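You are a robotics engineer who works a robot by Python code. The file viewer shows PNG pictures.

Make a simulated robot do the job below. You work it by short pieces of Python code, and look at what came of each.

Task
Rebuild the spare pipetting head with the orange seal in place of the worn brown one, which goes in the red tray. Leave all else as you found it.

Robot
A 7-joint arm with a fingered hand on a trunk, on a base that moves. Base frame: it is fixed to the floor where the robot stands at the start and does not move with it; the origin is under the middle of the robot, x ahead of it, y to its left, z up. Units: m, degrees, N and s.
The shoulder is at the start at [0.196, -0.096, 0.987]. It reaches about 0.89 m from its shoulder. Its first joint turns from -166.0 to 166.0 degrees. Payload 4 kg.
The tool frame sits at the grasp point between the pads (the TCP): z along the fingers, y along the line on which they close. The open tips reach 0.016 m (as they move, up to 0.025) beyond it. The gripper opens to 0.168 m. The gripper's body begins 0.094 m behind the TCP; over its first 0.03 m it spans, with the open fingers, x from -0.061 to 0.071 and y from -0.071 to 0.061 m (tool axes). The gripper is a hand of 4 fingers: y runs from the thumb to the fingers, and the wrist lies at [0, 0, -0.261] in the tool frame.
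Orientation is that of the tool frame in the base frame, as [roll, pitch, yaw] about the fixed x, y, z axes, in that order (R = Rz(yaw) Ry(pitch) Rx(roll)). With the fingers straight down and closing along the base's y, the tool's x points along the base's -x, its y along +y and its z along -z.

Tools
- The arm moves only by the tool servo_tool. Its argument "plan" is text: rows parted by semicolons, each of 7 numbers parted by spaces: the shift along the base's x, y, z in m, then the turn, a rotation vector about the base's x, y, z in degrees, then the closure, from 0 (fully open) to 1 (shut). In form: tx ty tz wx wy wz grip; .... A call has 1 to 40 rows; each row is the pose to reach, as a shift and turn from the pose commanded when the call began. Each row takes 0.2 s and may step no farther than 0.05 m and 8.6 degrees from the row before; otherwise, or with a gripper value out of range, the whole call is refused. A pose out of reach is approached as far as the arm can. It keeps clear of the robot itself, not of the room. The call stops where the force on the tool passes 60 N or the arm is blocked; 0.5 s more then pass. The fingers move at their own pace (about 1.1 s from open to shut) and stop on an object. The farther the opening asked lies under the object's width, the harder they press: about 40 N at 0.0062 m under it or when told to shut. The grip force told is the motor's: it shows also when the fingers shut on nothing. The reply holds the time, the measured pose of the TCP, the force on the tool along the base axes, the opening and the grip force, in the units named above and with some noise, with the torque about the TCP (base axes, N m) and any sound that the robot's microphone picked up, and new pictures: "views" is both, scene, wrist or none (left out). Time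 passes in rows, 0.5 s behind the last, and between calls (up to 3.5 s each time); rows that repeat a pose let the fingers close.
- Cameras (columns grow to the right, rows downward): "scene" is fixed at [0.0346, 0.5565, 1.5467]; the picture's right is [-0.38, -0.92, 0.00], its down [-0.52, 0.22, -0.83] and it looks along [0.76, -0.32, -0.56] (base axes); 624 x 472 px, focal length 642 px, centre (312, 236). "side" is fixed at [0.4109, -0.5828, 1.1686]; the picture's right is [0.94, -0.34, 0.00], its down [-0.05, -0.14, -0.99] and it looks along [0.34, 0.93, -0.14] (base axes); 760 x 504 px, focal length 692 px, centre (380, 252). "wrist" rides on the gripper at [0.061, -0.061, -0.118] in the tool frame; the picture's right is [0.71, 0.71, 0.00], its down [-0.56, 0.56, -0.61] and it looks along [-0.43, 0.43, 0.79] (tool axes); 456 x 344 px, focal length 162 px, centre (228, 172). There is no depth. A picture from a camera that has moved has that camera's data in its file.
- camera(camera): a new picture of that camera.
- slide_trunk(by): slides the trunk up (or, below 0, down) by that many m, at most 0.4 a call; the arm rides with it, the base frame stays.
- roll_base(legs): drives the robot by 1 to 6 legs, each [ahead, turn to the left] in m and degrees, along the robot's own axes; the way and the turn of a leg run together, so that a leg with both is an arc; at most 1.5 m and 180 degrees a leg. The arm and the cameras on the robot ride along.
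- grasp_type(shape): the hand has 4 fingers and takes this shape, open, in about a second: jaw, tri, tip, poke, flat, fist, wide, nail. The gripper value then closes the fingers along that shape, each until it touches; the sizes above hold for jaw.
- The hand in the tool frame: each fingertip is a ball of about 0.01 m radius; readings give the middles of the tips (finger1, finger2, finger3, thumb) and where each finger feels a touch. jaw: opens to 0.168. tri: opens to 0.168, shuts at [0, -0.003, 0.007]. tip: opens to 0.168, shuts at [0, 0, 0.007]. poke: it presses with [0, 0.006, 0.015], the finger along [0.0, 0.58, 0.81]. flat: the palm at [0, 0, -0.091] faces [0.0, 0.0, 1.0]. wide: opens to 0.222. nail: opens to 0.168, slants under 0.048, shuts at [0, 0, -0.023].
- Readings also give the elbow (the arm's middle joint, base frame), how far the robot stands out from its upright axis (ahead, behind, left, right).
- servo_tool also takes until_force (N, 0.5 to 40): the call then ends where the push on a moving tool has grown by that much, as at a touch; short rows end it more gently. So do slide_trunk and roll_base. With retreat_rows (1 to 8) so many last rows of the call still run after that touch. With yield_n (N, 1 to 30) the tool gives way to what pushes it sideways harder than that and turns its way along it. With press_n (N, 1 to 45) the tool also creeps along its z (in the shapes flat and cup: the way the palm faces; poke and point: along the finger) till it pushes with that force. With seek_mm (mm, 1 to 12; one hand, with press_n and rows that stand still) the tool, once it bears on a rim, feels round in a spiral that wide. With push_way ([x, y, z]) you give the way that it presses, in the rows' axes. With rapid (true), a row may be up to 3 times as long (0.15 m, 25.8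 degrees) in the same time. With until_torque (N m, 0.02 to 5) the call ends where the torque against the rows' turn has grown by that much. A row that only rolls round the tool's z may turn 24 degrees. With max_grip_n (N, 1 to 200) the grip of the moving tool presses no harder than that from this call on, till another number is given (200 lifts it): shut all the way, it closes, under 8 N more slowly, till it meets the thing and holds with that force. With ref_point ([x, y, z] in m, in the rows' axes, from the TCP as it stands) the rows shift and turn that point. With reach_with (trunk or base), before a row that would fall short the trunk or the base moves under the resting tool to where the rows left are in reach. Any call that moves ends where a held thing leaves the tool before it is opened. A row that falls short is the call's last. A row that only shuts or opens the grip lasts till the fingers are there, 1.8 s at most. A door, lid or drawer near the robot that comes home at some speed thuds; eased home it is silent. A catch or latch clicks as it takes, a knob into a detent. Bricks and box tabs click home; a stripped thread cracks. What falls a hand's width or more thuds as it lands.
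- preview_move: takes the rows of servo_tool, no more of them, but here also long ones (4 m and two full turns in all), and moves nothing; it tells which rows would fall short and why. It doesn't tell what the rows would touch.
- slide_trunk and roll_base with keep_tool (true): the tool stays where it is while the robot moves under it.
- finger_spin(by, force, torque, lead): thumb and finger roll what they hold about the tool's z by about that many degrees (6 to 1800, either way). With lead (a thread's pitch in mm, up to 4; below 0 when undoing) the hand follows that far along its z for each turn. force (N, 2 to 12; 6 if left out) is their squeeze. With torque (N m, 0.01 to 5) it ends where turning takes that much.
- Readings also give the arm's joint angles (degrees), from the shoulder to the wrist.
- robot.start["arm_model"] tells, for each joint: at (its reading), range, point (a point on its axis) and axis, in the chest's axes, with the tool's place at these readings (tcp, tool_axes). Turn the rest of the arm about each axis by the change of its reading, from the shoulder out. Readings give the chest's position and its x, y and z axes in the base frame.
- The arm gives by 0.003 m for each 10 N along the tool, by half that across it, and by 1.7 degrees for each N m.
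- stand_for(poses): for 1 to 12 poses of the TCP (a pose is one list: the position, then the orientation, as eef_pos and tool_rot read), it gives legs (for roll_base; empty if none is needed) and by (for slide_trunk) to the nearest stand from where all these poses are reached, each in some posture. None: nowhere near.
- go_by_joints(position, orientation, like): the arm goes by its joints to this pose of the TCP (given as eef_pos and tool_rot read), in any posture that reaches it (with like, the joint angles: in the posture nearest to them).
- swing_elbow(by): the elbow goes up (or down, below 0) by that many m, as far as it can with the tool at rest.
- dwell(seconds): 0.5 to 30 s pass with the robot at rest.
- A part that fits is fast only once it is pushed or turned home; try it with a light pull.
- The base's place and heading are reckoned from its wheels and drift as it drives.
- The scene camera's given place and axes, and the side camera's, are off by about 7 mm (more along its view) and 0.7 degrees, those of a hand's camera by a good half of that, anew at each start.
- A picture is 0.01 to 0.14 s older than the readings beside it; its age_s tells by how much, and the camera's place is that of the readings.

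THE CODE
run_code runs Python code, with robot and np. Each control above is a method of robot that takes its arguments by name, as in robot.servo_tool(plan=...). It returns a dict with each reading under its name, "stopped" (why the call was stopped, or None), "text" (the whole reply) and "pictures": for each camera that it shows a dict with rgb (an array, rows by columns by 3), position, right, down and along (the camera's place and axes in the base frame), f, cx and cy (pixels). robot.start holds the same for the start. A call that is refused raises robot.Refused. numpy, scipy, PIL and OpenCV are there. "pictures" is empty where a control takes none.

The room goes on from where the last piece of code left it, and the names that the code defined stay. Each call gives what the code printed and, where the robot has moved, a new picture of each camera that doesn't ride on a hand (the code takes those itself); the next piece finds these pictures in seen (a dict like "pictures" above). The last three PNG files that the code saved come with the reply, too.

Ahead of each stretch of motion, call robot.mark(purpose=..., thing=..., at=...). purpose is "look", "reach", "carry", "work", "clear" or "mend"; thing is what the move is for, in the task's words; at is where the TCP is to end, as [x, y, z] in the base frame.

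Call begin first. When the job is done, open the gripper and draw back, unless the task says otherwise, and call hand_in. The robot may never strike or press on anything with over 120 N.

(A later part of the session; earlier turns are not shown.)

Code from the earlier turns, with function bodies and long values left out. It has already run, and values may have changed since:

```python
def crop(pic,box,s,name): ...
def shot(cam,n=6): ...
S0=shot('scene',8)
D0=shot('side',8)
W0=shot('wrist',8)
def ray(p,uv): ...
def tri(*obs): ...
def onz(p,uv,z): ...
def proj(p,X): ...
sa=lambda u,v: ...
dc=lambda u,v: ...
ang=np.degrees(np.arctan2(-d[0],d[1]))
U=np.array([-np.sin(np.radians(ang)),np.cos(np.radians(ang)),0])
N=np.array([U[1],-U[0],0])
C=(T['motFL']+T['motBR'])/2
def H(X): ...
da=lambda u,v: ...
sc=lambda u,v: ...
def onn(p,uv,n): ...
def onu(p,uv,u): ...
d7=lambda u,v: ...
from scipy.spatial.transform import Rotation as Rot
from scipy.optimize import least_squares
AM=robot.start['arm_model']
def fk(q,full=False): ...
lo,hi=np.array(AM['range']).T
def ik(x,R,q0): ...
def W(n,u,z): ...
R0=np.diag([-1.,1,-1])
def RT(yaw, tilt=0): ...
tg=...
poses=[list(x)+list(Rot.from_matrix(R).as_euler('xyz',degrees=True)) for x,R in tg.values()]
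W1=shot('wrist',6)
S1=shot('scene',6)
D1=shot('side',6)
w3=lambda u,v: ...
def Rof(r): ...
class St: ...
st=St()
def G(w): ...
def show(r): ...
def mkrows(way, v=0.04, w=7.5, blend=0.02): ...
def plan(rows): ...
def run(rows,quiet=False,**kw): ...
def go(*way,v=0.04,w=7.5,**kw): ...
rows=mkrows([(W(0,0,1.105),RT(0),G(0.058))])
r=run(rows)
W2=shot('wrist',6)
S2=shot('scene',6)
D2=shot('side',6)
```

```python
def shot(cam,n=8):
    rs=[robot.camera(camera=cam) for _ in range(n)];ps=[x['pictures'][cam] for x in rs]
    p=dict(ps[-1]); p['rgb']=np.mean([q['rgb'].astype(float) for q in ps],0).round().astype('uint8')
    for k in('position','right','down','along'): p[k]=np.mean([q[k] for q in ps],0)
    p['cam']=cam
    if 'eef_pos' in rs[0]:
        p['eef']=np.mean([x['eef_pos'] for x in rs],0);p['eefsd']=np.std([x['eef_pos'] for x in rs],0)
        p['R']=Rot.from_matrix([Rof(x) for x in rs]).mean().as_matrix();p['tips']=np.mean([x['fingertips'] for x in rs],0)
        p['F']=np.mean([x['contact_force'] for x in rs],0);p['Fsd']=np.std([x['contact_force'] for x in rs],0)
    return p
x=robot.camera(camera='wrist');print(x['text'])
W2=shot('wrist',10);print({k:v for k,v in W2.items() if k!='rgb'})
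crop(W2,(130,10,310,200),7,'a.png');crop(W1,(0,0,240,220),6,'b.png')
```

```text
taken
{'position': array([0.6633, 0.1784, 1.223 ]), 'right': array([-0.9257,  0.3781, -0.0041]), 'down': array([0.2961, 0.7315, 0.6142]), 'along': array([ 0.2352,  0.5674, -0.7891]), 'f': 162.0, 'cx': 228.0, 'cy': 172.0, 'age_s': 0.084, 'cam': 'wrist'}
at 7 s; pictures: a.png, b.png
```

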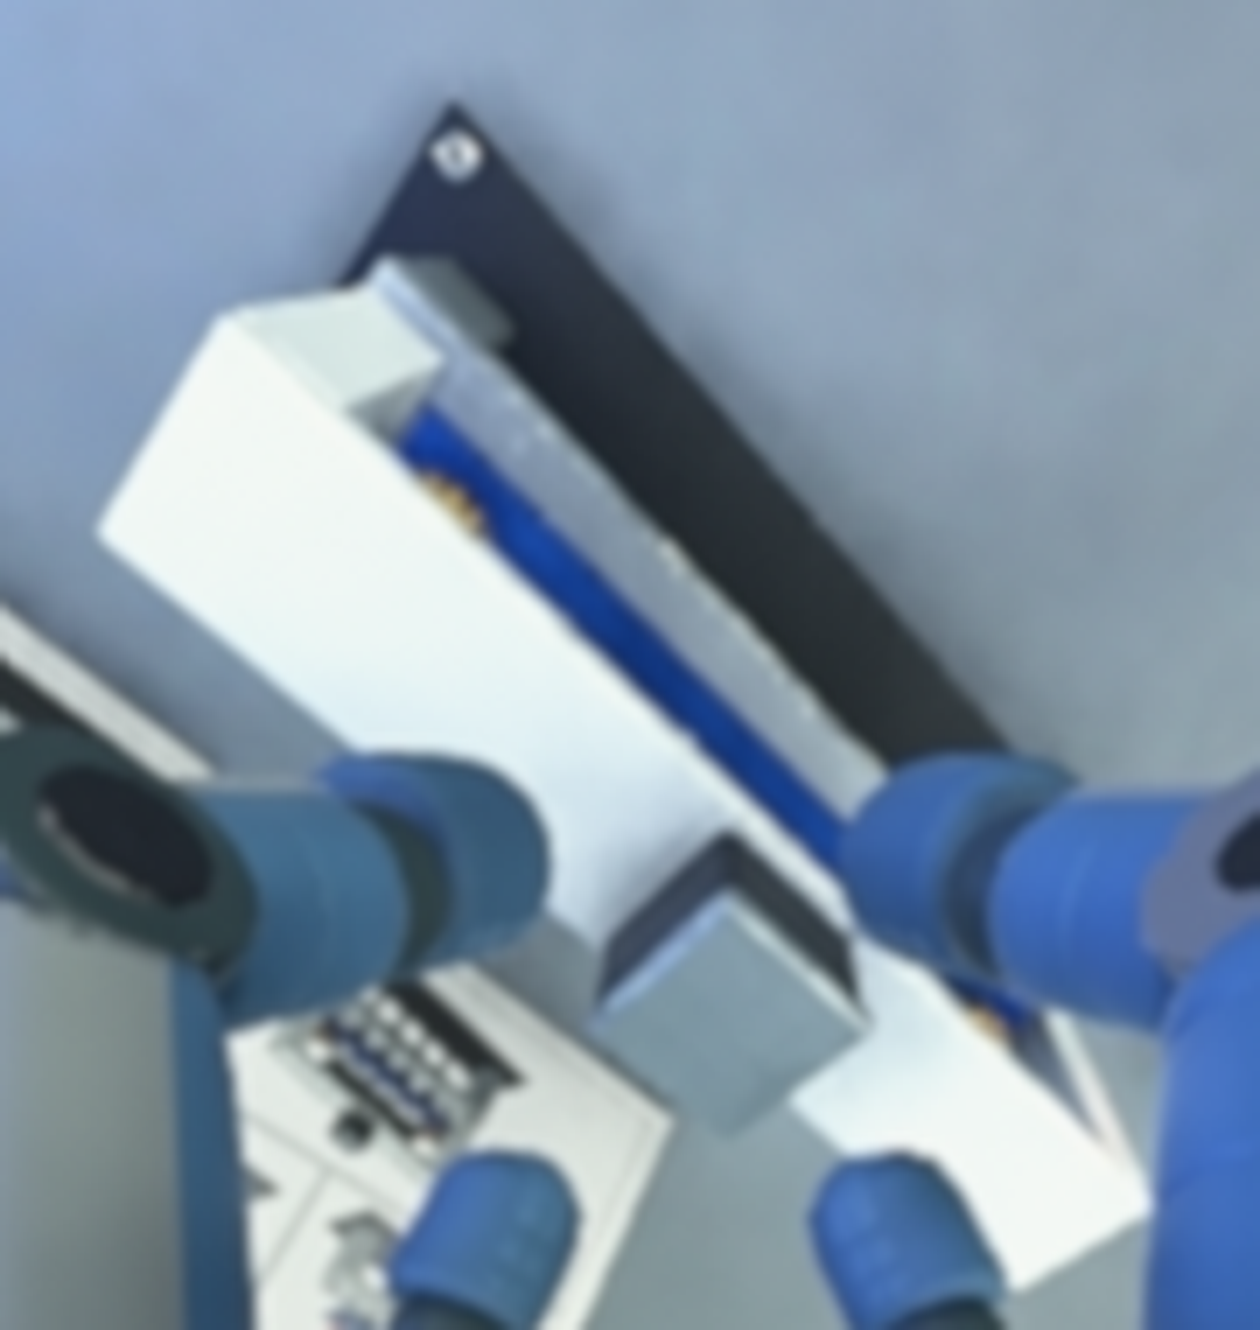

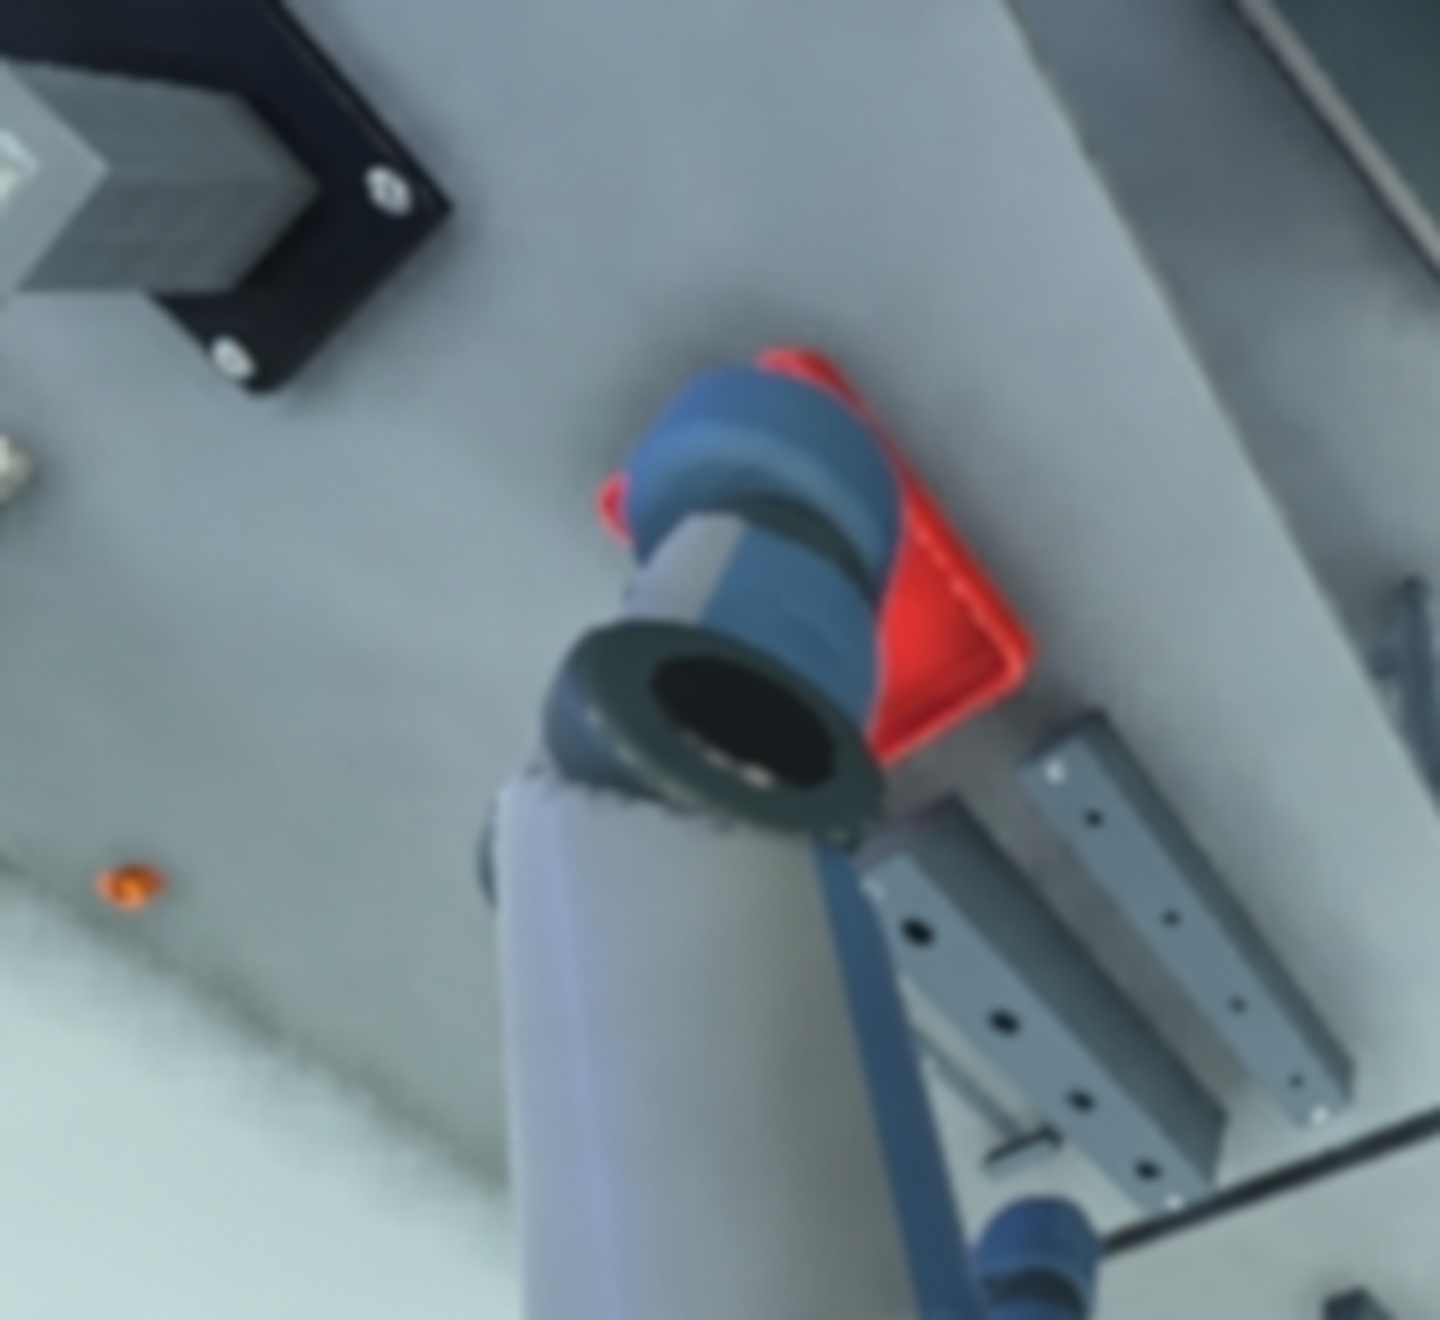

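```python
C0=C.copy();ang0=ang
def Rcam(p):
    M=np.array([p['right'],p['down'],p['along']]).T;u_,_,vt=np.linalg.svd(M);return u_@vt
for p,c in[(S0,'scene'),(S1,'scene'),(S2,'scene'),(D0,'side'),(D1,'side'),(D2,'side'),(W1,'wrist'),(W2,'wrist')]:p['cam']=c
PR={} # name:(prior,sigma)
for c,(a,b) in dict(scene=(.014,1.0),side=(.014,1.0),wrist=(.004,.45)).items():
    for i in range(3): PR[c+'t%d'%i]=(0,a);PR[c+'r%d'%i]=(0,b)
PR.update(cx=(C0[0],.05),cy=(C0[1],.05),ang=(ang0,3),sn=(.043,.005),su=(.132,.01),zs=(.8655,.02),tn=(.018,.003),tu=(.121,.01),ztop=(1.03,.02),m=(.017,.002),zm=(1.0655,.02),bn=(.022,.004),bu=(.122,.01),zb=(.937,.02),
  ln=(-.115,.03),lu=(.37,.05),lp=(.05,.003),zl=(.891,.02),la=(0,.002),hn=(-.03,.03),hu=(.37,.05),zh=(.909,.02),sealn=(.286,.03),sealu=(.212,.03),zt=(.855,.02),pn=(.05,.005),pu=(.14,.01),pitch=(.036,.002))
sg={'FL':(-1,1),'FR':(-1,-1),'BL':(1,1),'BR':(1,-1)}
EXTRA={}
def pt(k,v):
    if k in EXTRA: return EXTRA[k](v)
    for nm,(a,b,z) in dict(screw=('sn','su','zs'),top=('tn','tu','ztop'),mot=('m','m','zm'),beam=('bn','bu','zb'),base=('pn','pu','zt')).items():
        if k.startswith(nm): s=sg[k[len(nm):]];return (s[0]*v[a],s[1]*v[b],v[z])
    if k[0]=='l': i=int(k[1])-1;return (v['ln']+v['la']*i*v['lp'],v['lu']+i*v['lp'],v['zl'])
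    if k[0]=='t': i=int(k[1])-1;return (v['hn'],v['hu']+i*v['lp'],v['zh'])
    if k=='seal': return (v['sealn'],v['sealu'],v['zt']+.006)
def world(h,v):
    a=np.radians(v['ang']);return np.array([v['cx']+h[0]*np.cos(a)-h[1]*np.sin(a),v['cy']+h[0]*np.sin(a)+h[1]*np.cos(a),h[2]])
def cal(p,v=None):
    v=v or V;c=p['cam'];R=Rcam(p);pos=np.array(p['position'])+R@np.array([v[c+'t%d'%i] for i in range(3)])
    R=R@Rot.from_rotvec(np.radians([v[c+'r%d'%i] for i in range(3)])).as_matrix()
    q=dict(p);q.update(position=pos,right=R[:,0],down=R[:,1],along=R[:,2]);return q
def toolpose(p): # from a wrist picture's nominal camera pose
    Rm=np.array([[.70711,.70711,0],[-.55827,.55827,-.61372],[-.43397,.43397,.78952]]).T
    R=Rcam(p)@Rm.T;return np.array(p['position'])-R@np.array([.061,-.061,-.118]),R
OB=[]
def add(p,box,s,d,sig=.5):
    for k,uv in d.items(): OB.append((p,k,np.array([box[0]+uv[0]/s,box[1]+uv[1]/s]),sig))
def addX(p,box,s,X,uv,sig): OB.append((p,np.array(X),np.array([box[0]+uv[0]/s,box[1]+uv[1]/s]),sig))
add(S0,(230,200),6,dict(screwFL=(314,1205),screwBL=(76,1020),screwFR=(1030,660),topFL=(248,583),topBL=(130,500),topFR=(972,124),topBR=(868,70),motFL=(580,240),motFR=(688,177),motBL=(473,180),motBR=(578,118),beamFL=(284,912),beamFR=(972,433),baseFL=(315,1273)))
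add(S0,(0,240),6,dict(seal=(625,466)))
add(D0,(270,210),5,dict(screwFL=(73,776),screwFR=(735,1031),screwBR=(969,942),baseFR=(738,1092)))
add(D0,(290,220),7,dict(topFL=(71,208),topFR=(940,372),topBR=(1098,333),motFL=(411,82),motFR=(538,95),motBR=(673,83),beamFL=(56,667),beamFR=(920,915),beamBR=(1113,858)))
add(D0,(0,210),5,dict(l1=(812,582),l2=(745,552),l3=(680,527),l4=(618,502),t1=(1032,479),t2=(958,455),t3=(893,433),t4=(828,412)))
add(W2,(130,10),7,dict(screwFR=(457,154),topFR=(226,316),topBR=(95,532),topFL=(1152,1208),topBL=(1017,1294),motFR=(724,900),motFL=(872,1028),motBR=(588,1024),motBL=(727,1140)))
add(W2,(0,0),3,dict(seal=(648,631)),.7)
add(W1,(0,0),6,dict(screwFL=(388,191),screwBL=(232,358),seal=(131,885),l1=(1094,818),l2=(1171,918),l3=(1238,1005),l4=(1297,1081),t1=(917,932),t2=(1004,1022),t3=(1081,1101),t4=(1147,1170)))
tp,Rt=toolpose(W2);print(tp,r['eef_pos'],np.degrees(Rot.from_matrix(Rt@Rof(r).T).as_rotvec()))
tips=[np.array(r['eef_pos'])+Rof(r)@np.array(t) for t in r['fingertips']]
tipsW=[tp+Rt@np.array(t) for t in r['fingertips']]
for i,uv in[(0,(682,637)),(1,(410,640)),(2,(415,497)),(3,(663,498))]: addX(S2,(250,110),6,tips[i],uv,1.)
for i,uv in[(0,(385,617)),(1,(425,590)),(3,(720,617))]: addX(D2,(290,120),7,tips[i],uv,1.)
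for i,uv in[(0,(922,852)),(1,(880,1218)),(2,(512,1214)),(3,(468,852))]: addX(W2,(130,10),7,tipsW[i],uv,1.2)
def solve(verbose=True):
    global V
    ks=list(PR);x0=np.array([PR[k][0] for k in ks]);s0=np.array([PR[k][1] for k in ks])
    def f(x):
        v=dict(zip(ks,x0+x*s0));cc={};res=[]
        for p,k,uv,sig in OB:
            if id(p) not in cc: cc[id(p)]=cal(p,v)
            X=world(pt(k,v),v) if isinstance(k,str) else k
            res+=list((proj(cc[id(p)],X)-uv)/sig)
        return np.r_[res,x]
    s=least_squares(f,np.zeros(len(ks)),loss='soft_l1',f_scale=2.);V=dict(zip(ks,x0+s.x*s0))
    sd=np.sqrt(np.diag(np.linalg.inv(s.jac.T@s.jac)))*s0
    if verbose:
        print(', '.join('%s %.4f(%.4f)'%(k,V[k],e) for k,e in zip(ks,sd)))
        for i,(p,k,uv,sig) in enumerate(OB):
            e=s.fun[2*i:2*i+2]
            if np.abs(e).max()>1.8: print('  res',p['cam'],k,(e*sig).round(1))
solve()
print('head centre in old H',H([V['cx'],V['cy'],0]))
```

```text
[0.6964 0.2581 1.1051] [0.6956, 0.2567, 1.104] [-0.0406 -0.0062  0.0827]
scenet0 0.0006(0.0031), scener0 -0.2979(0.2234), scenet1 0.0009(0.0034), scener1 -1.1736(0.1959), scenet2 -0.0018(0.0029), scener2 0.1175(0.1337), sidet0 -0.0005(0.0028), sider0 -0.3821(0.2111), sidet1 -0.0043(0.0032), sider1 -0.2818(0.1796), sidet2 0.0132(0.0034), sider2 0.0318(0.1223), wristt0 0.0005(0.0007), wristr0 -0.0854(0.1766), wristt1 0.0007(0.0008), wristr1 -0.6605(0.1869), wristt2 -0.0010(0.0010), wristr2 -0.0839(0.0928), cx 0.6984(0.0006), cy 0.2769(0.0008), ang 23.5108(0.1381), sn 0.0420(0.0004), su 0.1320(0.0004), zs 0.8604(0.0012), tn 0.0192(0.0003), tu 0.1204(0.0004), ztop 1.0267(0.0007), m 0.0171(0.0002), zm 1.0612(0.0006), bn 0.0245(0.0004), bu 0.1211(0.0005), zb 0.9334(0.0009), ln -0.1100(0.0011), lu 0.3756(0.0011), lp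 0.0500(0.0004), zl 0.8831(0.0015), la -0.0003(0.0019), hn -0.0299(0.0013), hu 0.3756(0.0012), zh 0.9041(0.0016), sealn 0.2949(0.0019), sealu 0.2108(0.0013), zt 0.8497(0.0016), pn 0.0489(0.0012), pu 0.1391(0.0012), pitch 0.0360(0.0020)
  res scene topBR [-2.2 -0.3]
  res side topFR [ 0.4 -1.2]
  res scene [0.6816 0.2914 1.0964] [ 3.  -0.7]
  res scene [0.7308 0.2706 1.0966] [2.4 1.9]
  res side [0.7102 0.221  1.0971] [-1.8 -0.6]
  res wrist [0.661  0.2439 1.0977] [0.3 3.9]
  res wrist [0.7111 0.2224 1.0981] [0.2 3.1]
head centre in old H [0.0089 0.0167 0.    ]
at 7 s; pictures: none, as the robot has not moved
```

```python
def setframe():
    global C,ang,U,N
    ang=V['ang'];C=np.array([V['cx'],V['cy'],0]);U=np.array([-np.sin(np.radians(ang)),np.cos(np.radians(ang)),0]);N=np.array([U[1],-U[0],0])
setframe()
robot.mark(purpose='reach',thing='bridge of the pipetting head',at=W(0,0,1.05).tolist())
r=go((W(0,0,1.09),RT(0),None,.015),(W(0,0,1.050),None,G(0.052),.018))
ps=[robot.camera(camera='wrist')['pictures']['wrist'] for _ in range(5)]
print([H(toolpose(p)[0]) for p in ps])
W3=shot('wrist');S3=shot('scene');D3=shot('side')
crop(W3,(130,60,330,240),6,'a.png');crop(S3,(260,160,400,300),7,'b.png');crop(D3,(300,160,440,300),7,'c.png')
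```

```text
t 8.7 H [-0.0013  0.0004  1.0503] cmd [0.   0.   1.05] rot err [ 0.1  0.2 -0.2] F [ 1.  -1.  -0.1] T [-0.01 -0.01  0.01] open 0.0515 gf 0.1 stop None
   tips [[0.0353, 0.0002, 0.0061], [0.0, 0.0348, 0.0057], [-0.0353, 0.0003, 0.006], [0.0001, -0.0349, 0.0063]] q [88.2, -68.7, 30.4, 59.7, -57.8, 89.9, -34.4] chest z 1.0679
   > joints allow a turn about the tool's z of: [330.0, -160.0]
[array([0.0014, 0.0009, 1.0501]), array([0.0014, 0.0009, 1.0501]), array([0.0014, 0.0009, 1.0501]), array([0.0014, 0.0009, 1.0501]), array([0.0014, 0.0009, 1.0501])]
at 9 s; pictures: scene, side, a.png, b.png, c.png
```

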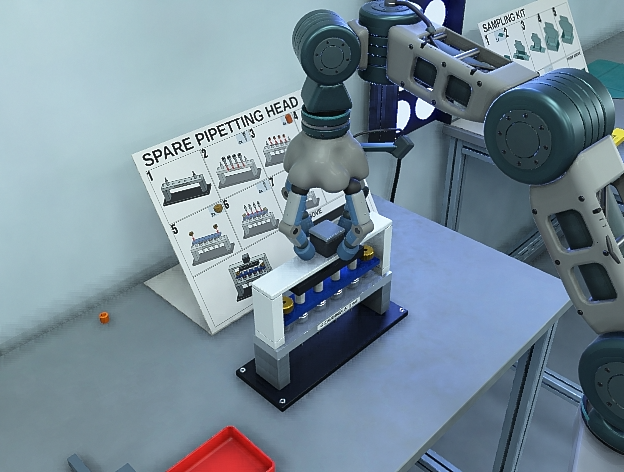

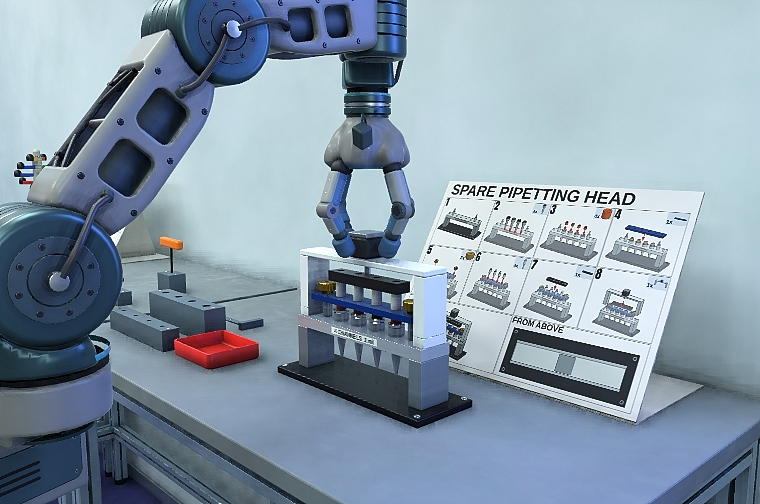

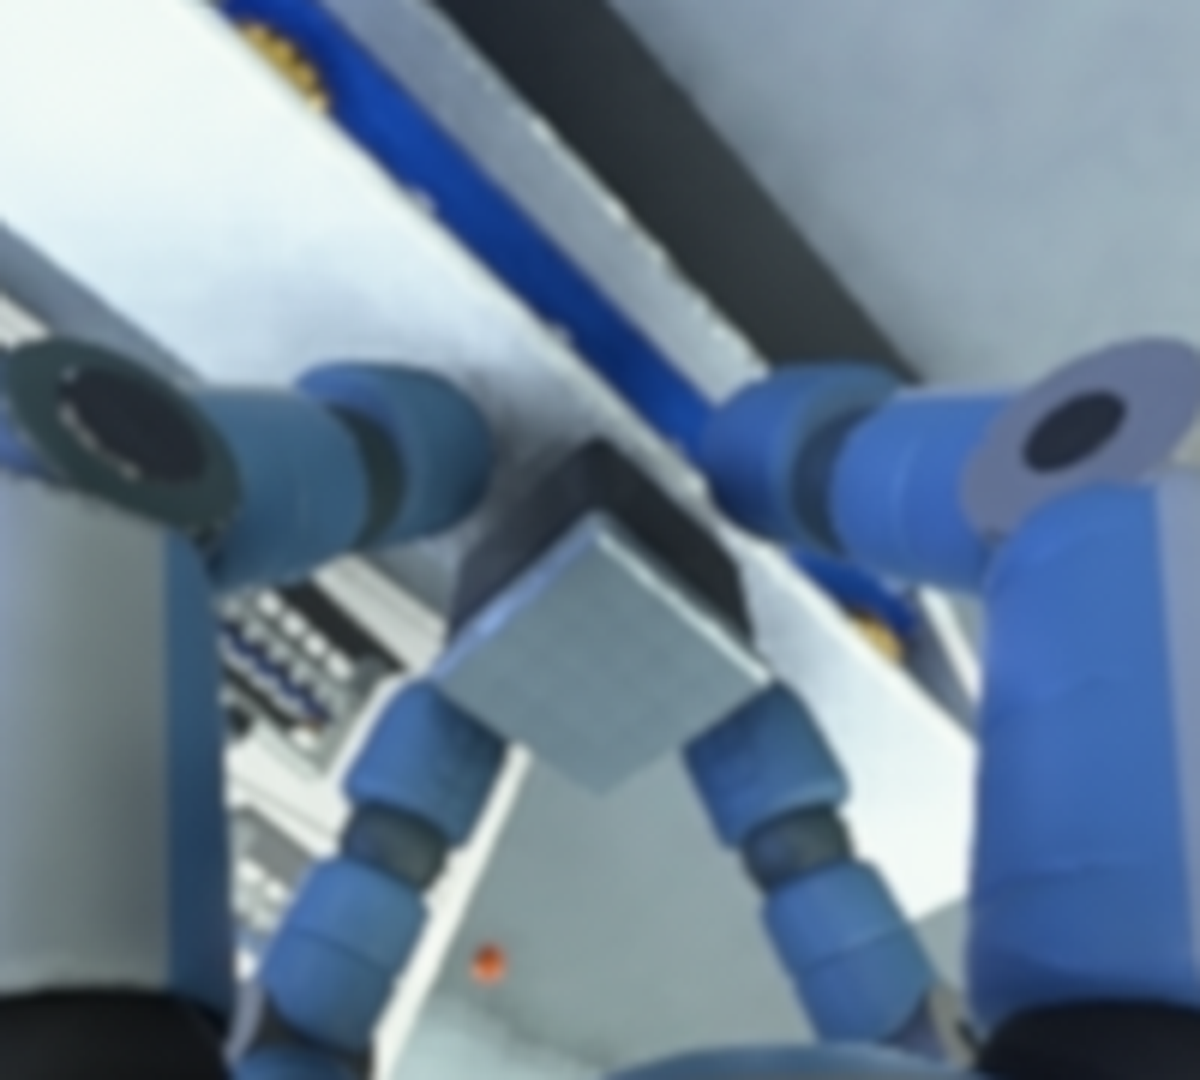

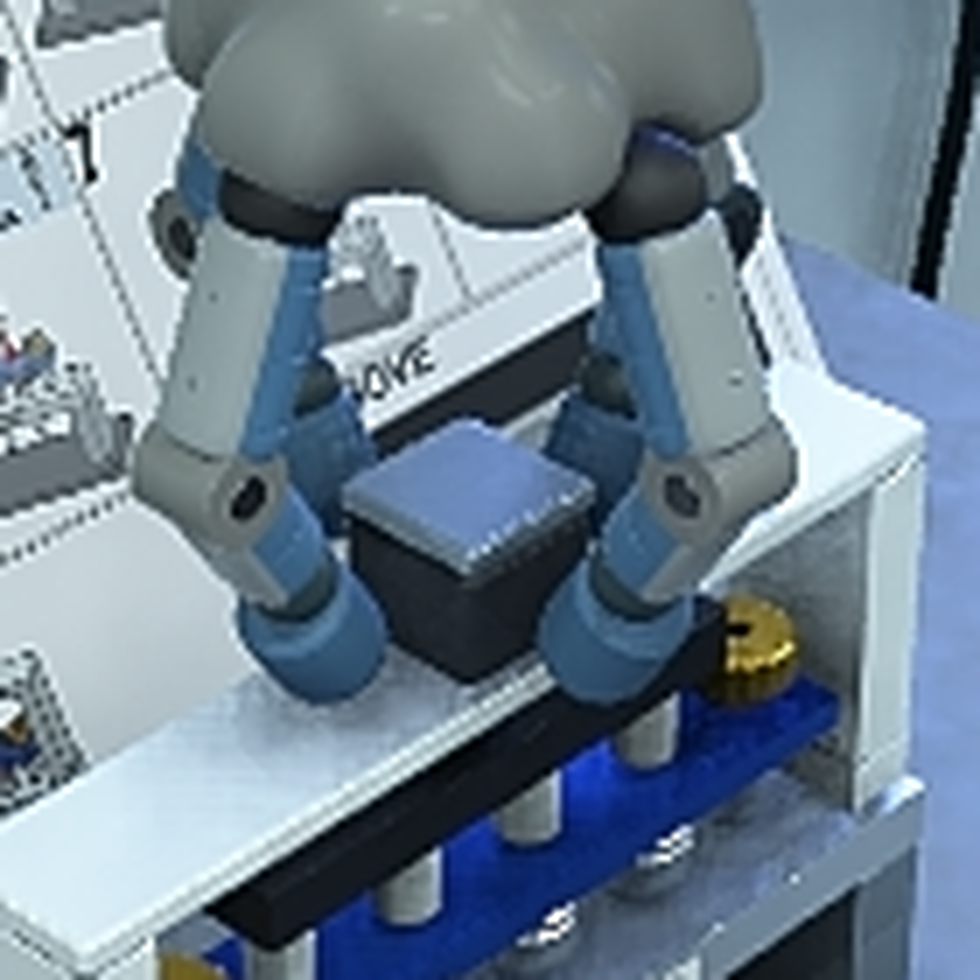

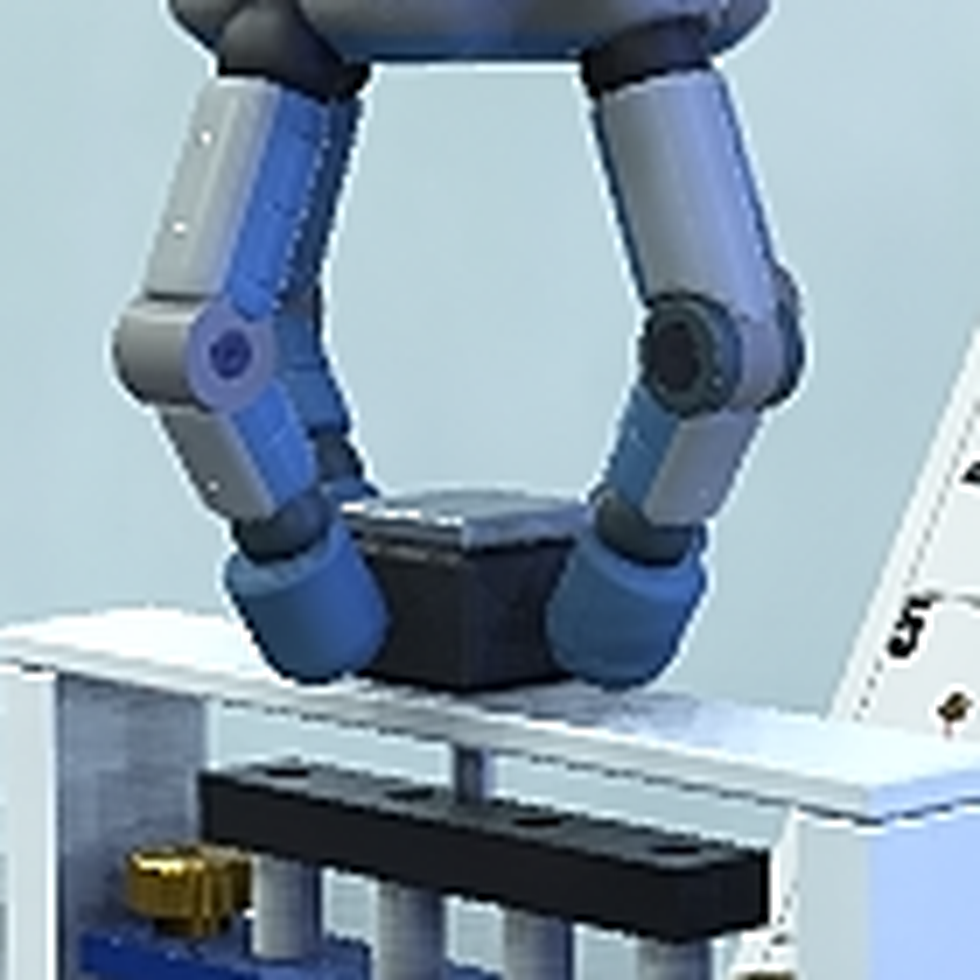

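```python
for k,uv in dict(motFR=(597,525),motFL=(772,680),motBR=(430,677),motBL=(601,797)).items():
    print(k,H(onz(cal(W3),(130+uv[0]/6,60+uv[1]/6),V['zm'])))
def now():
    p=robot.camera(camera='wrist')['pictures']['wrist'];x,R=toolpose(p);return H(x),np.degrees(Rot.from_matrix(R@st.R.T).as_rotvec()).round(2)
def hold(g=None,n=1,**kw): return run([(st.p,st.R,st.g if g is None else g)]*n,**kw)
robot.mark(purpose='reach',thing='bridge of the pipetting head',at=W(0,0,1.05).tolist())
r=hold(1.0,3,max_grip_n=20)
print(now())
```

```text
motFR [-0.0168 -0.017   1.0612]
motFL [-0.0166  0.0182  1.0612]
motBR [ 0.0172 -0.0166  1.0612]
motBL [0.017  0.0175 1.0612]
t 10.3 H [-0.0013 -0.      1.0499] cmd [0.   0.   1.05] rot err [-0.   0.3 -0.4] F [-0.6 -1.1 -0.4] T [-0.02  0.04  0.  ] open 0.0339 gf 14.0 stop None
   tips [[0.0262, -0.0003, 0.0066], [0.0001, 0.024, 0.0063], [-0.0246, -0.0003, 0.0061], [0.0, -0.0247, 0.0064]] q [88.2, -68.6, 30.5, 59.7, -57.8, 89.8, -34.5] chest z 1.0679
   > mean force: [0.27, -0.62, -0.05]
   > touch: [[0.0193, -0.0005, 0.0059], [-0.0002, 0.019, 0.0064], [-0.0163, -0.0002, 0.005], [0.0003, -0.0182, 0.0057]]
   > joints allow a turn about the tool's z of: [330.0, -160.0]
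(array([0.0015, 0.0005, 1.0499]), array([ 0.09,  0.11, -0.28]))
at 10 s; pictures: scene, side
```

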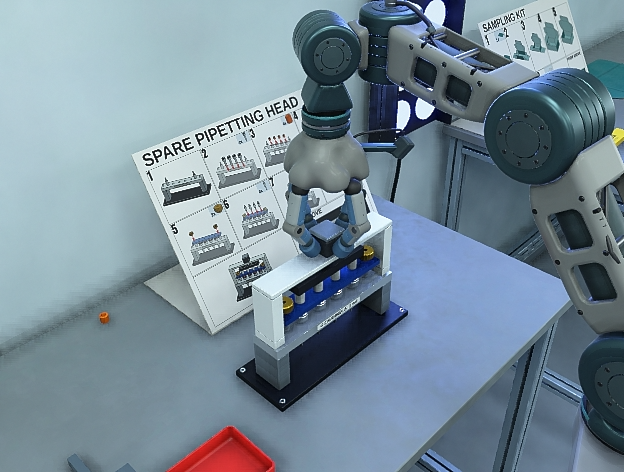

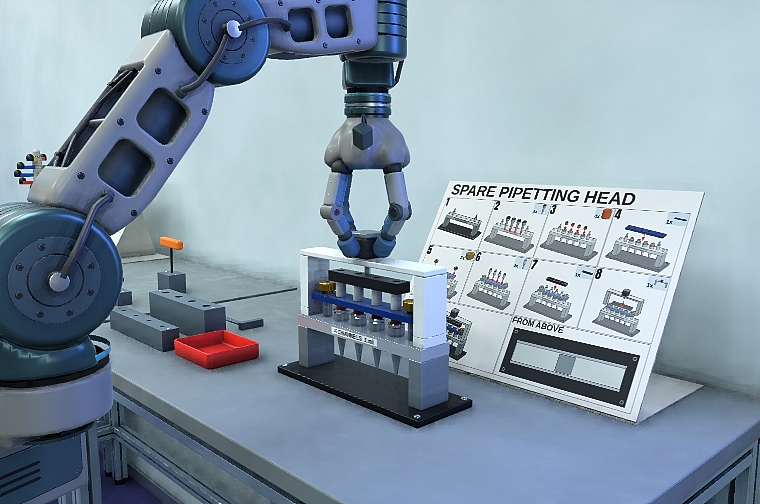

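```python
MEM={'bridge':(st.p.copy(),st.R.copy(),now())}
robot.mark(purpose='carry',thing='bridge of the pipetting head',at=W(0,0,1.085).tolist())
r=go((W(0,0,1.065),None,None,.005),(W(0,0,1.085),None,None,.005),until_force=15)
print(now())
D4=shot('side');S4=shot('scene')
crop(D4,(285,180,465,370),6,'a.png');crop(S4,(235,180,405,380),6,'b.png')
```

```text
t 12.2 H [ 0.0005 -0.0007  1.0838] cmd [0.    0.    1.085] rot err [-0.1 -0.  -0.2] F [-0.2  0.4 -2.8] T [0.04 0.01 0.01] open 0.0344 gf 19.4 stop None
   tips [[0.0262, -0.0003, 0.0066], [0.0001, 0.024, 0.0063], [-0.0225, -0.0008, 0.0064], [0.0, -0.0247, 0.0064]] q [70.2, -47.7, 16.1, 73.8, -49.3, 90.1, -45.9] chest z 1.0679
   > touch: [[0.0192, -0.0005, 0.0056], [-0.0005, 0.0183, 0.006], [-0.0168, 0.0002, 0.0063], [-0.0004, -0.0181, 0.0054]]
   > joints allow a turn about the tool's z of: [330.0, -150.0]
   > heard: pop
(array([0.001 , 0.0006, 1.0851]), array([-0.  , -0.03, -0.21]))
at 12 s; pictures: scene, side, a.png, b.png
```

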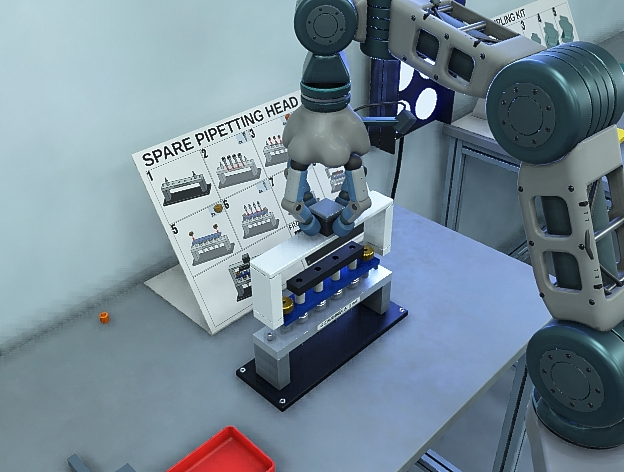

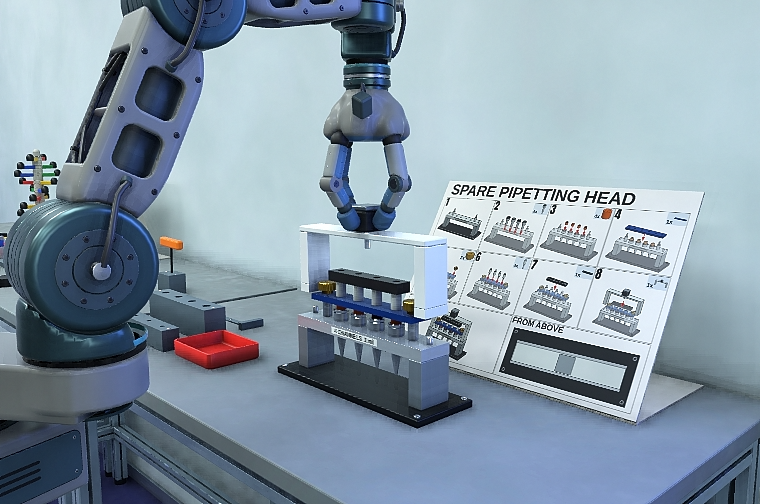

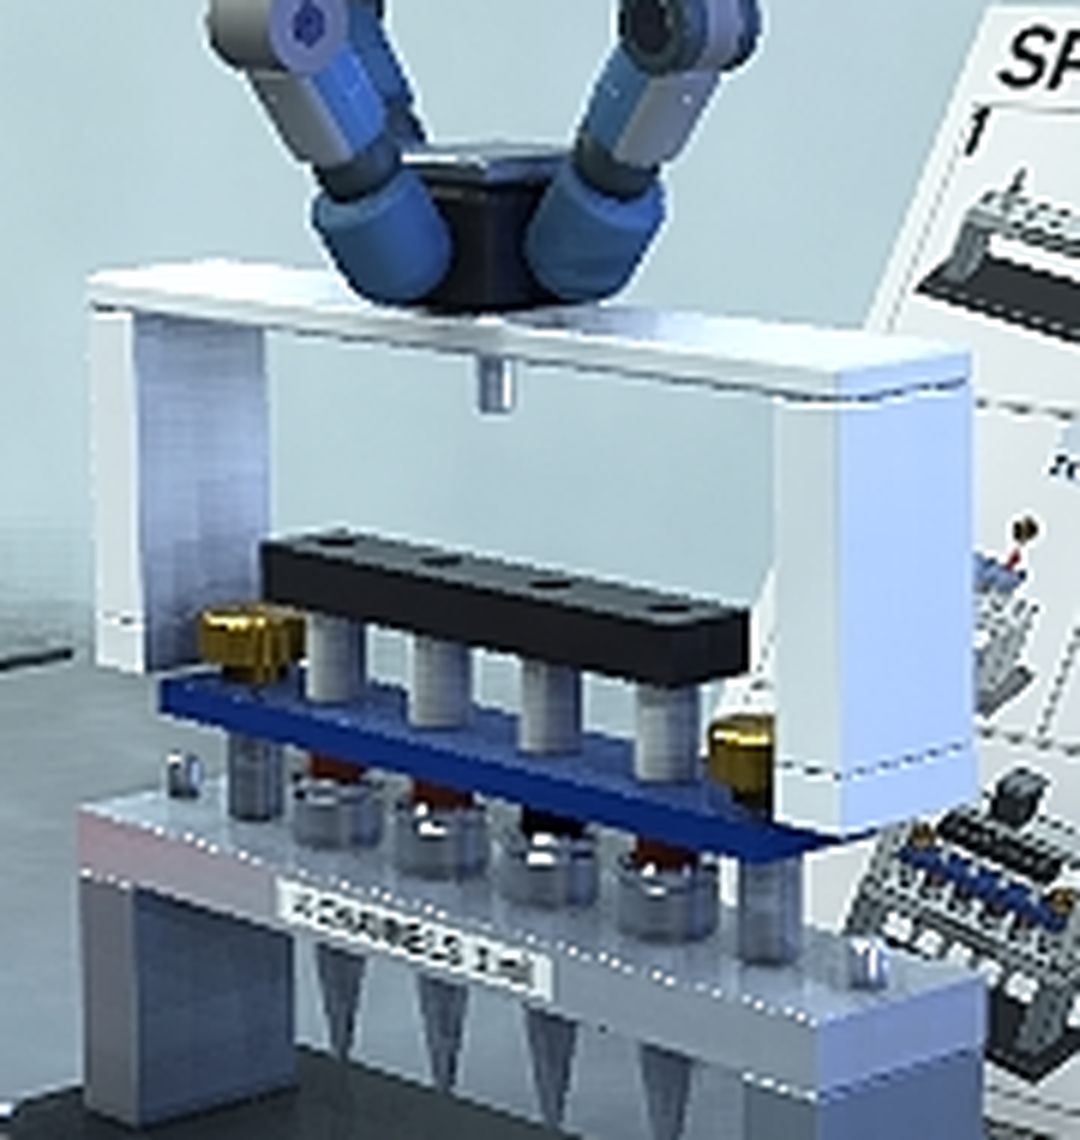

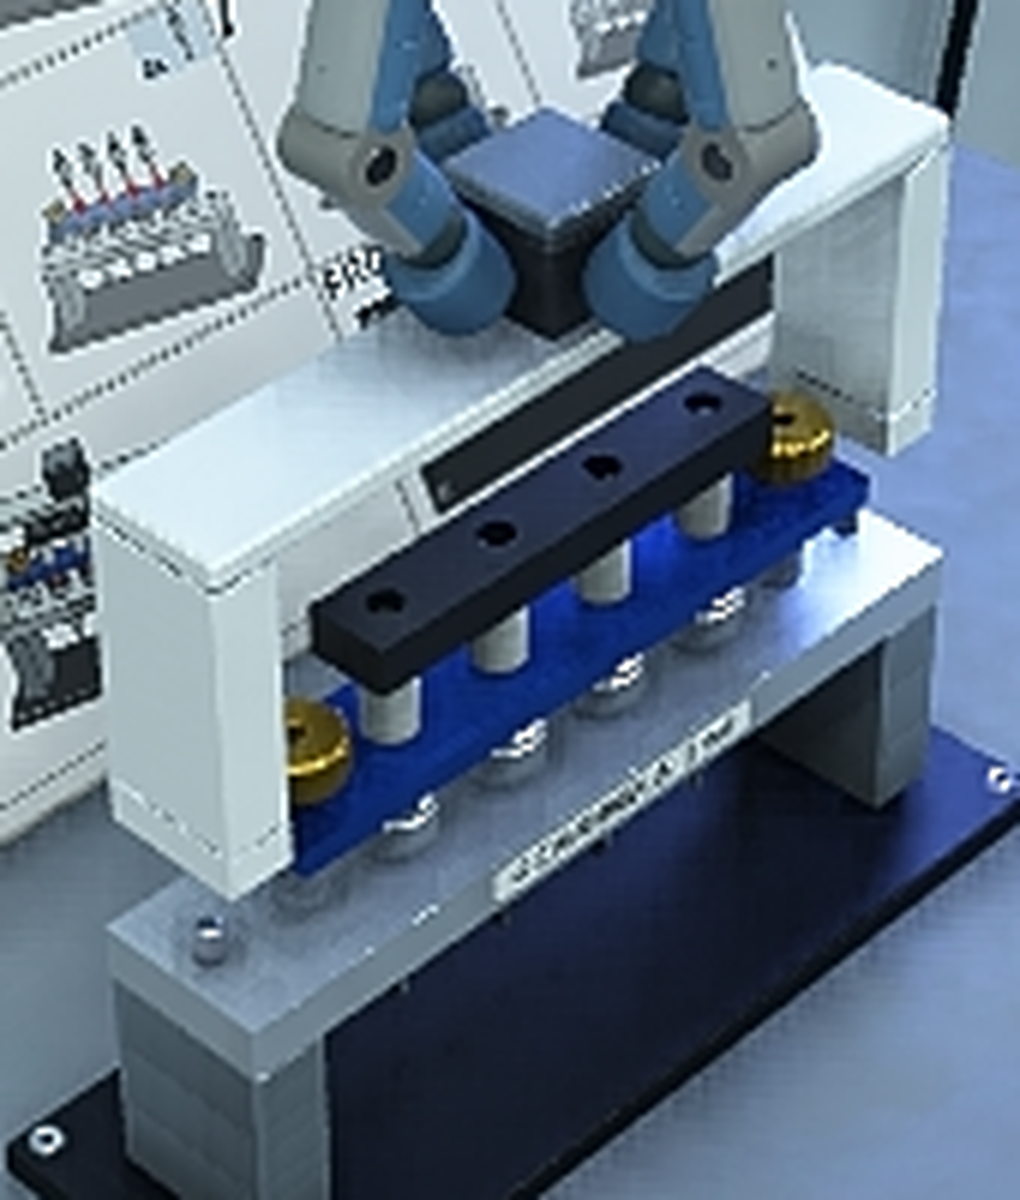

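```python
rows=mkrows([(W(0,0,1.108),None,None,.02),(W(-.07,-.005,1.108),None,None,.03),(W(-.11,-.12,1.06),None,None),(W(-.11,-.24,1.0),None,None),(W(-.11,-.24,.976),None,None,.02)])
print(robot.preview_move(plan=plan(rows))['text'])
robot.mark(purpose='carry',thing='bridge of the pipetting head',at=W(-.11,-.24,.967).tolist())
r=run(rows)
r=go((W(-.11,-.24,.960),None,None,.003),until_force=4)
print(now())
```

```text
every row is in reach
fingertips at the last pose, as now bent (base frame): [[0.669, 0.003, 0.97], [0.683, 0.035, 0.97], [0.714, 0.022, 0.97], [0.703, -0.01, 0.97]]
t 15.4 H [-0.1097 -0.2391  0.9755] cmd [-0.11  -0.24   0.976] rot err [-0.1  0.1 -0.2] F [-0.2  0.1 -3. ] T [ 0.02  0.01 -0.02] open 0.0343 gf 20.1 stop None
   tips [[0.0249, 0.0001, 0.0063], [0.0001, 0.024, 0.0063], [-0.0225, -0.0008, 0.0064], [0.0, -0.0247, 0.0064]] q [65.4, -6.3, 5.8, 108.8, 0.3, 65.3, -132.2] chest z 1.0668
   > touch: [[0.0191, 0.0, 0.0058], [0.0001, 0.0178, 0.0053], [-0.0161, -0.0005, 0.0068], [-0.0002, -0.0184, 0.006]]
   > joints allow a turn about the tool's z of: [320.0, -40.0]
t 17.3 H [-0.1094 -0.2392  0.9639] cmd [-0.1094 -0.2392  0.9639] rot err [-0.1  0.1 -0.2] F [ 0.4 -1.1 -2. ] T [ 0.03  0.04 -0.03] open 0.0344 gf 20.4 stop stopped in row 7: the force on the tool changed by as much as was asked; the commanded pose now lies on the row's line, as far along as the tool got
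   tips [[0.0249, 0.0001, 0.0063], [0.0001, 0.024, 0.0063], [-0.0225, -0.0008, 0.0064], [0.0, -0.0247, 0.0064]] q [65.4, -6.3, 6.9, 110.0, 0.3, 63.1, -132.1] chest z 1.0667
   > touch: [[0.0196, 0.0007, 0.0063], [-0.0002, 0.0178, 0.0059], [-0.0172, 0.0, 0.0058], [-0.0001, -0.019, 0.0066]]
   > joints allow a turn about the tool's z of: [320.0, -40.0]
   > stopped in row 7: the force on the tool changed by as much as was asked; the commanded pose now lies on the row's line, as far along as the tool got
(array([-0.1095, -0.2386,  0.966 ]), array([ 0.03,  0.09, -0.2 ]))
at 17 s; pictures: scene, side
```

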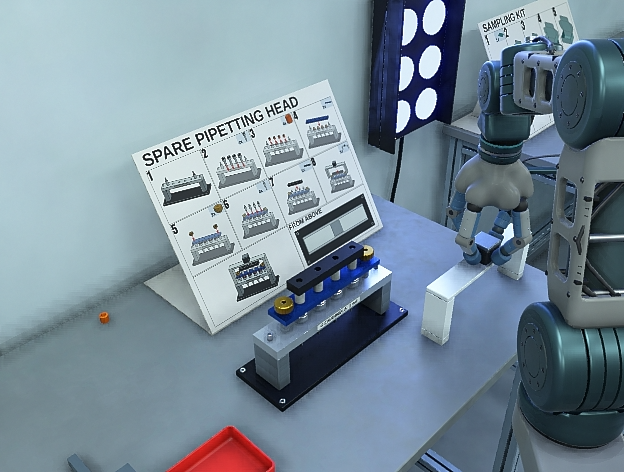

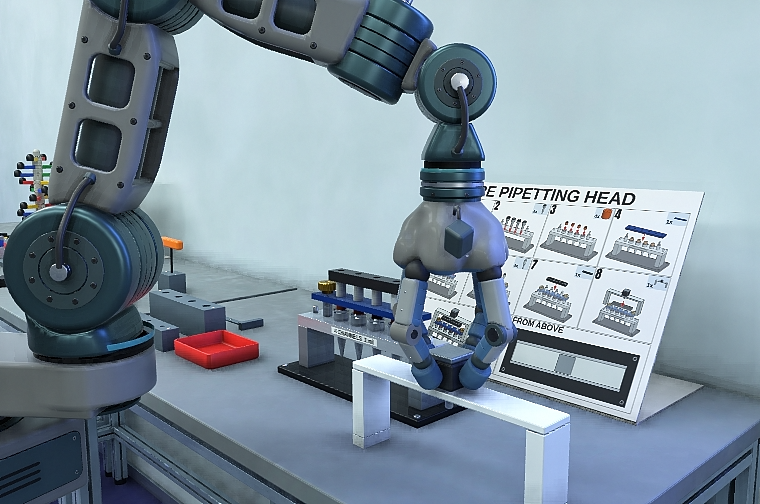

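```python
def truep():
    return toolpose(robot.camera(camera='wrist')['pictures']['wrist'])
def run(rows,quiet=False,**kw):
    p0=st.p.copy()
    r=robot.servo_tool(plan=plan(rows),**kw)
    st.p,st.R,st.g=rows[-1];st.last=r
    x,R=truep()
    if 'press_n' in kw or 'yield_n' in kw: st.p=x
    elif r['stopped']:
        pts=[p0]+[e[0] for e in rows];best=None
        for a,b in zip(pts[:-1],pts[1:]):
            d=b-a;t=0 if d@d<1e-12 else np.clip((x-a)@d/(d@d),0,1);c=a+t*d
            if best is None or np.linalg.norm(c-x)<np.linalg.norm(best-x): best=c
        st.p=best
    if not quiet: show(r)
    return r
def show(r):
    x,R=truep();f=np.array(r['contact_force']);t=np.array(r['ft_torque'])
    print('t',r['clock'],'H',H(x),'cmd',H(st.p),'rot err',np.degrees(Rot.from_matrix(R@st.R.T).as_rotvec()).round(1),'F',np.round([f@N,f@U,f[2]],1),'T',np.round([t@N,t@U,t[2]],2),'open',r['opening'],'gf',r['grasp_force'])
    print('   tips',r['fingertips'],'q',np.round(r['joint angles']),'chest',r['chest position'][2])
    for l in r['text'].split('\n'):
        if l.split(':')[0] not in('clock','eef_pos','tool_rot','contact_force','ft_torque','opening','grasp_force','shape','fingertips','joint angles','elbow','trunk travel left (down, up)','robot x, y, heading','stands out','chest position','chest axes',"joints allow a turn about the tool's z of"): print('   >',l[:230])
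st.p=W(-.11,-.24,.966)
MEM['bridge_park']=(st.p.copy(),st.R.copy(),now())
add(W3,(130,60),6,dict(motFR=(597,525),motFL=(772,680),motBR=(430,677),motBL=(601,797),seal=(488,963)))
PR.update(zy=(1.004,.01),zn=(.984,.01),nu=(.085,.005),pinu=(.111,.005),zpin=(.941,.01))
for i in range(4): EXTRA['y%d'%(i+1)]=(lambda i:lambda v:(0,(1.5-i)*v['pitch'],v['zy']))(i)
EXTRA['nutL']=lambda v:(0,v['nu'],v['zn']);EXTRA['nutR']=lambda v:(0,-v['nu'],v['zn'])
add(S4,(235,180),6,dict(y1=(386,601),y2=(496,533),y3=(601,466),y4=(701,403),nutL=(298,733),nutR=(784,417)))
add(D4,(285,180),6,dict(y1=(336,540),y2=(441,559),y3=(551,583),y4=(673,607)))
add(S4,(235,180),6,dict(beamFL=(262,1037),beamBL=(107,928),beamFR=(943,553)))
solve();print(H([V['cx'],V['cy'],0]),V['ang']-ang)
cD=cal(D4);cS=cal(S4);d6=lambda u,v:(285+u/6,180+v/6);s6=lambda u,v:(235+u/6,180+v/6)
print('yoke FL top',H(tri((cS,s6(381,655)),(cD,d6(262,541)))[0]),'FR top',H(tri((cS,s6(770,402)),(cD,d6(678,622)))[0]),'BR',H(tri((cS,s6(700,364)),(cD,d6(748,610)))[0]))
print('yoke FL bot',H(tri((cS,s6(381,697)),(cD,d6(262,598)))[0]))
print('plate FR top',H(tri((cS,s6(868,478)),(cD,d6(757,825)))[0]),'bot',H(tri((cS,s6(866,505)),(cD,d6(757,863)))[0]),'FL',H(tri((cS,s6(303,852)),(cD,d6(161,681)))[0]))
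print('rail1 BR top',H(tri((cal(S0),sc(300,695)),(cal(D0),da(1316,545)))[0]),'FR bot',H(onz(cal(D0),da(1203,601),V['zt'])),'rail2',H(onz(cal(W1),w3(494,582),.862)),H(onz(cal(W1),w3(527,568),.862)))
print('tray',H(tri((cal(S0),sc(920,585)),(cal(D0),da(1292,665)))[0]),H(onz(cal(W1),(1030/6,655/6),.872)))
```

```text
scenet0 -0.0002(0.0029), scener0 -0.3268(0.2035), scenet1 0.0005(0.0031), scener1 -1.1295(0.1822), scenet2 -0.0025(0.0026), scener2 0.1536(0.1189), sidet0 -0.0015(0.0026), sider0 -0.3829(0.2039), sidet1 -0.0043(0.0031), sider1 -0.2234(0.1686), sidet2 0.0123(0.0031), sider2 0.0251(0.1201), wristt0 0.0004(0.0006), wristr0 -0.1756(0.1332), wristt1 0.0003(0.0007), wristr1 -0.6484(0.1451), wristt2 -0.0011(0.0010), wristr2 -0.0725(0.0868), cx 0.6984(0.0006), cy 0.2770(0.0007), ang 23.4883(0.1256), sn 0.0421(0.0003), su 0.1321(0.0004), zs 0.8602(0.0011), tn 0.0192(0.0003), tu 0.1205(0.0004), ztop 1.0266(0.0007), m 0.0171(0.0001), zm 1.0612(0.0006), bn 0.0249(0.0004), bu 0.1211(0.0005), zb 0.9333(0.0009), ln -0.1100(0.0011), lu 0.3757(0.0011), lp 0.0501(0.0004), zl 0.8829(0.0014), la -0.0002(0.0019), hn -0.0298(0.0012), hu 0.3757(0.0011), zh 0.9040(0.0015), sealn 0.2953(0.0016), sealu 0.2109(0.0012), zt 0.8495(0.0015), pn 0.0489(0.0011), pu 0.1392(0.0011), pitch 0.0360(0.0003), zy 1.0040(0.0007), zn 0.9840(0.0010), nu 0.0835(0.0008), pinu 0.1110(0.0050), zpin 0.9410(0.0100)
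  res scene topBR [-2.2 -0.4]
  res side topFR [ 0.5 -1.1]
  res wrist motBR [-0.2  1. ]
  res scene [0.6816 0.2914 1.0964] [ 3.1 -0.7]
  res scene [0.7308 0.2706 1.0966] [2.5 1.9]
  res wrist [0.661  0.2439 1.0977] [0.4 4.1]
  res wrist [0.7111 0.2224 1.0981] [0.3 3.3]
  res scene beamFL [-1.1 -0.2]
[0.     0.0001 0.    ] -0.022546280726658097
yoke FL top [-0.0117  0.0669  1.0033] FR top [-0.0102 -0.0666  1.0033] BR [ 0.0117 -0.0658  1.0034]
yoke FL bot [-0.0114  0.067   0.9904]
plate FR top [-0.0178 -0.0971  0.9675] bot [-0.0178 -0.0969  0.9595] FL [-0.0172  0.0976  0.9673]
rail1 BR top [0.0834 0.3752 0.8619] FR bot [0.0352 0.3752 0.8495] rail2 [0.0758 0.5142 0.862 ] [0.0312 0.5144 0.862 ]
tray [-0.0318  0.2154  0.8731] [-0.1235  0.3183  0.872 ]
at 17 s; pictures: none, as the robot has not moved
```

```python
robot.mark(purpose='clear',thing='bridge of the pipetting head',at=W(-.11,-.24,1.01).tolist())
r=hold(G(.060),2,quiet=True)
robot.mark(purpose='reach',thing='black yoke of the pipetting head',at=W(0,0,1.0067).tolist())
r=go((W(-.11,-.24,1.015),None,None,.03),(W(-.08,-.18,1.05),RT(-12),None),(W(0,0,1.045),RT(-45),None),(W(0,0,1.0067),None,None,.018))
W5=shot('wrist');S5=shot('scene');D5=shot('side')
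crop(W5,(100,60,360,260),5,'a.png');crop(S5,(260,200,400,340),7,'b.png');crop(D5,(300,210,440,350),7,'c.png')
```

```text
t 21.6 H [0.0005 0.     1.0056] cmd [0.     0.     1.0067] rot err [-0.2 -0.1  0.1] F [-0.6  0.9 -0.5] T [0.04 0.02 0.  ] open 0.0602 gf 0.0
   tips [[0.0388, 0.0001, 0.0062], [-0.0002, 0.0393, 0.0066], [-0.0401, -0.0002, 0.0064], [-0.0009, -0.0391, 0.0069]] q [ 32.  -3.   0. 110.   1.  70. -58.] chest 1.0668
at 22 s; pictures: scene, side, a.png, b.png, c.png
```

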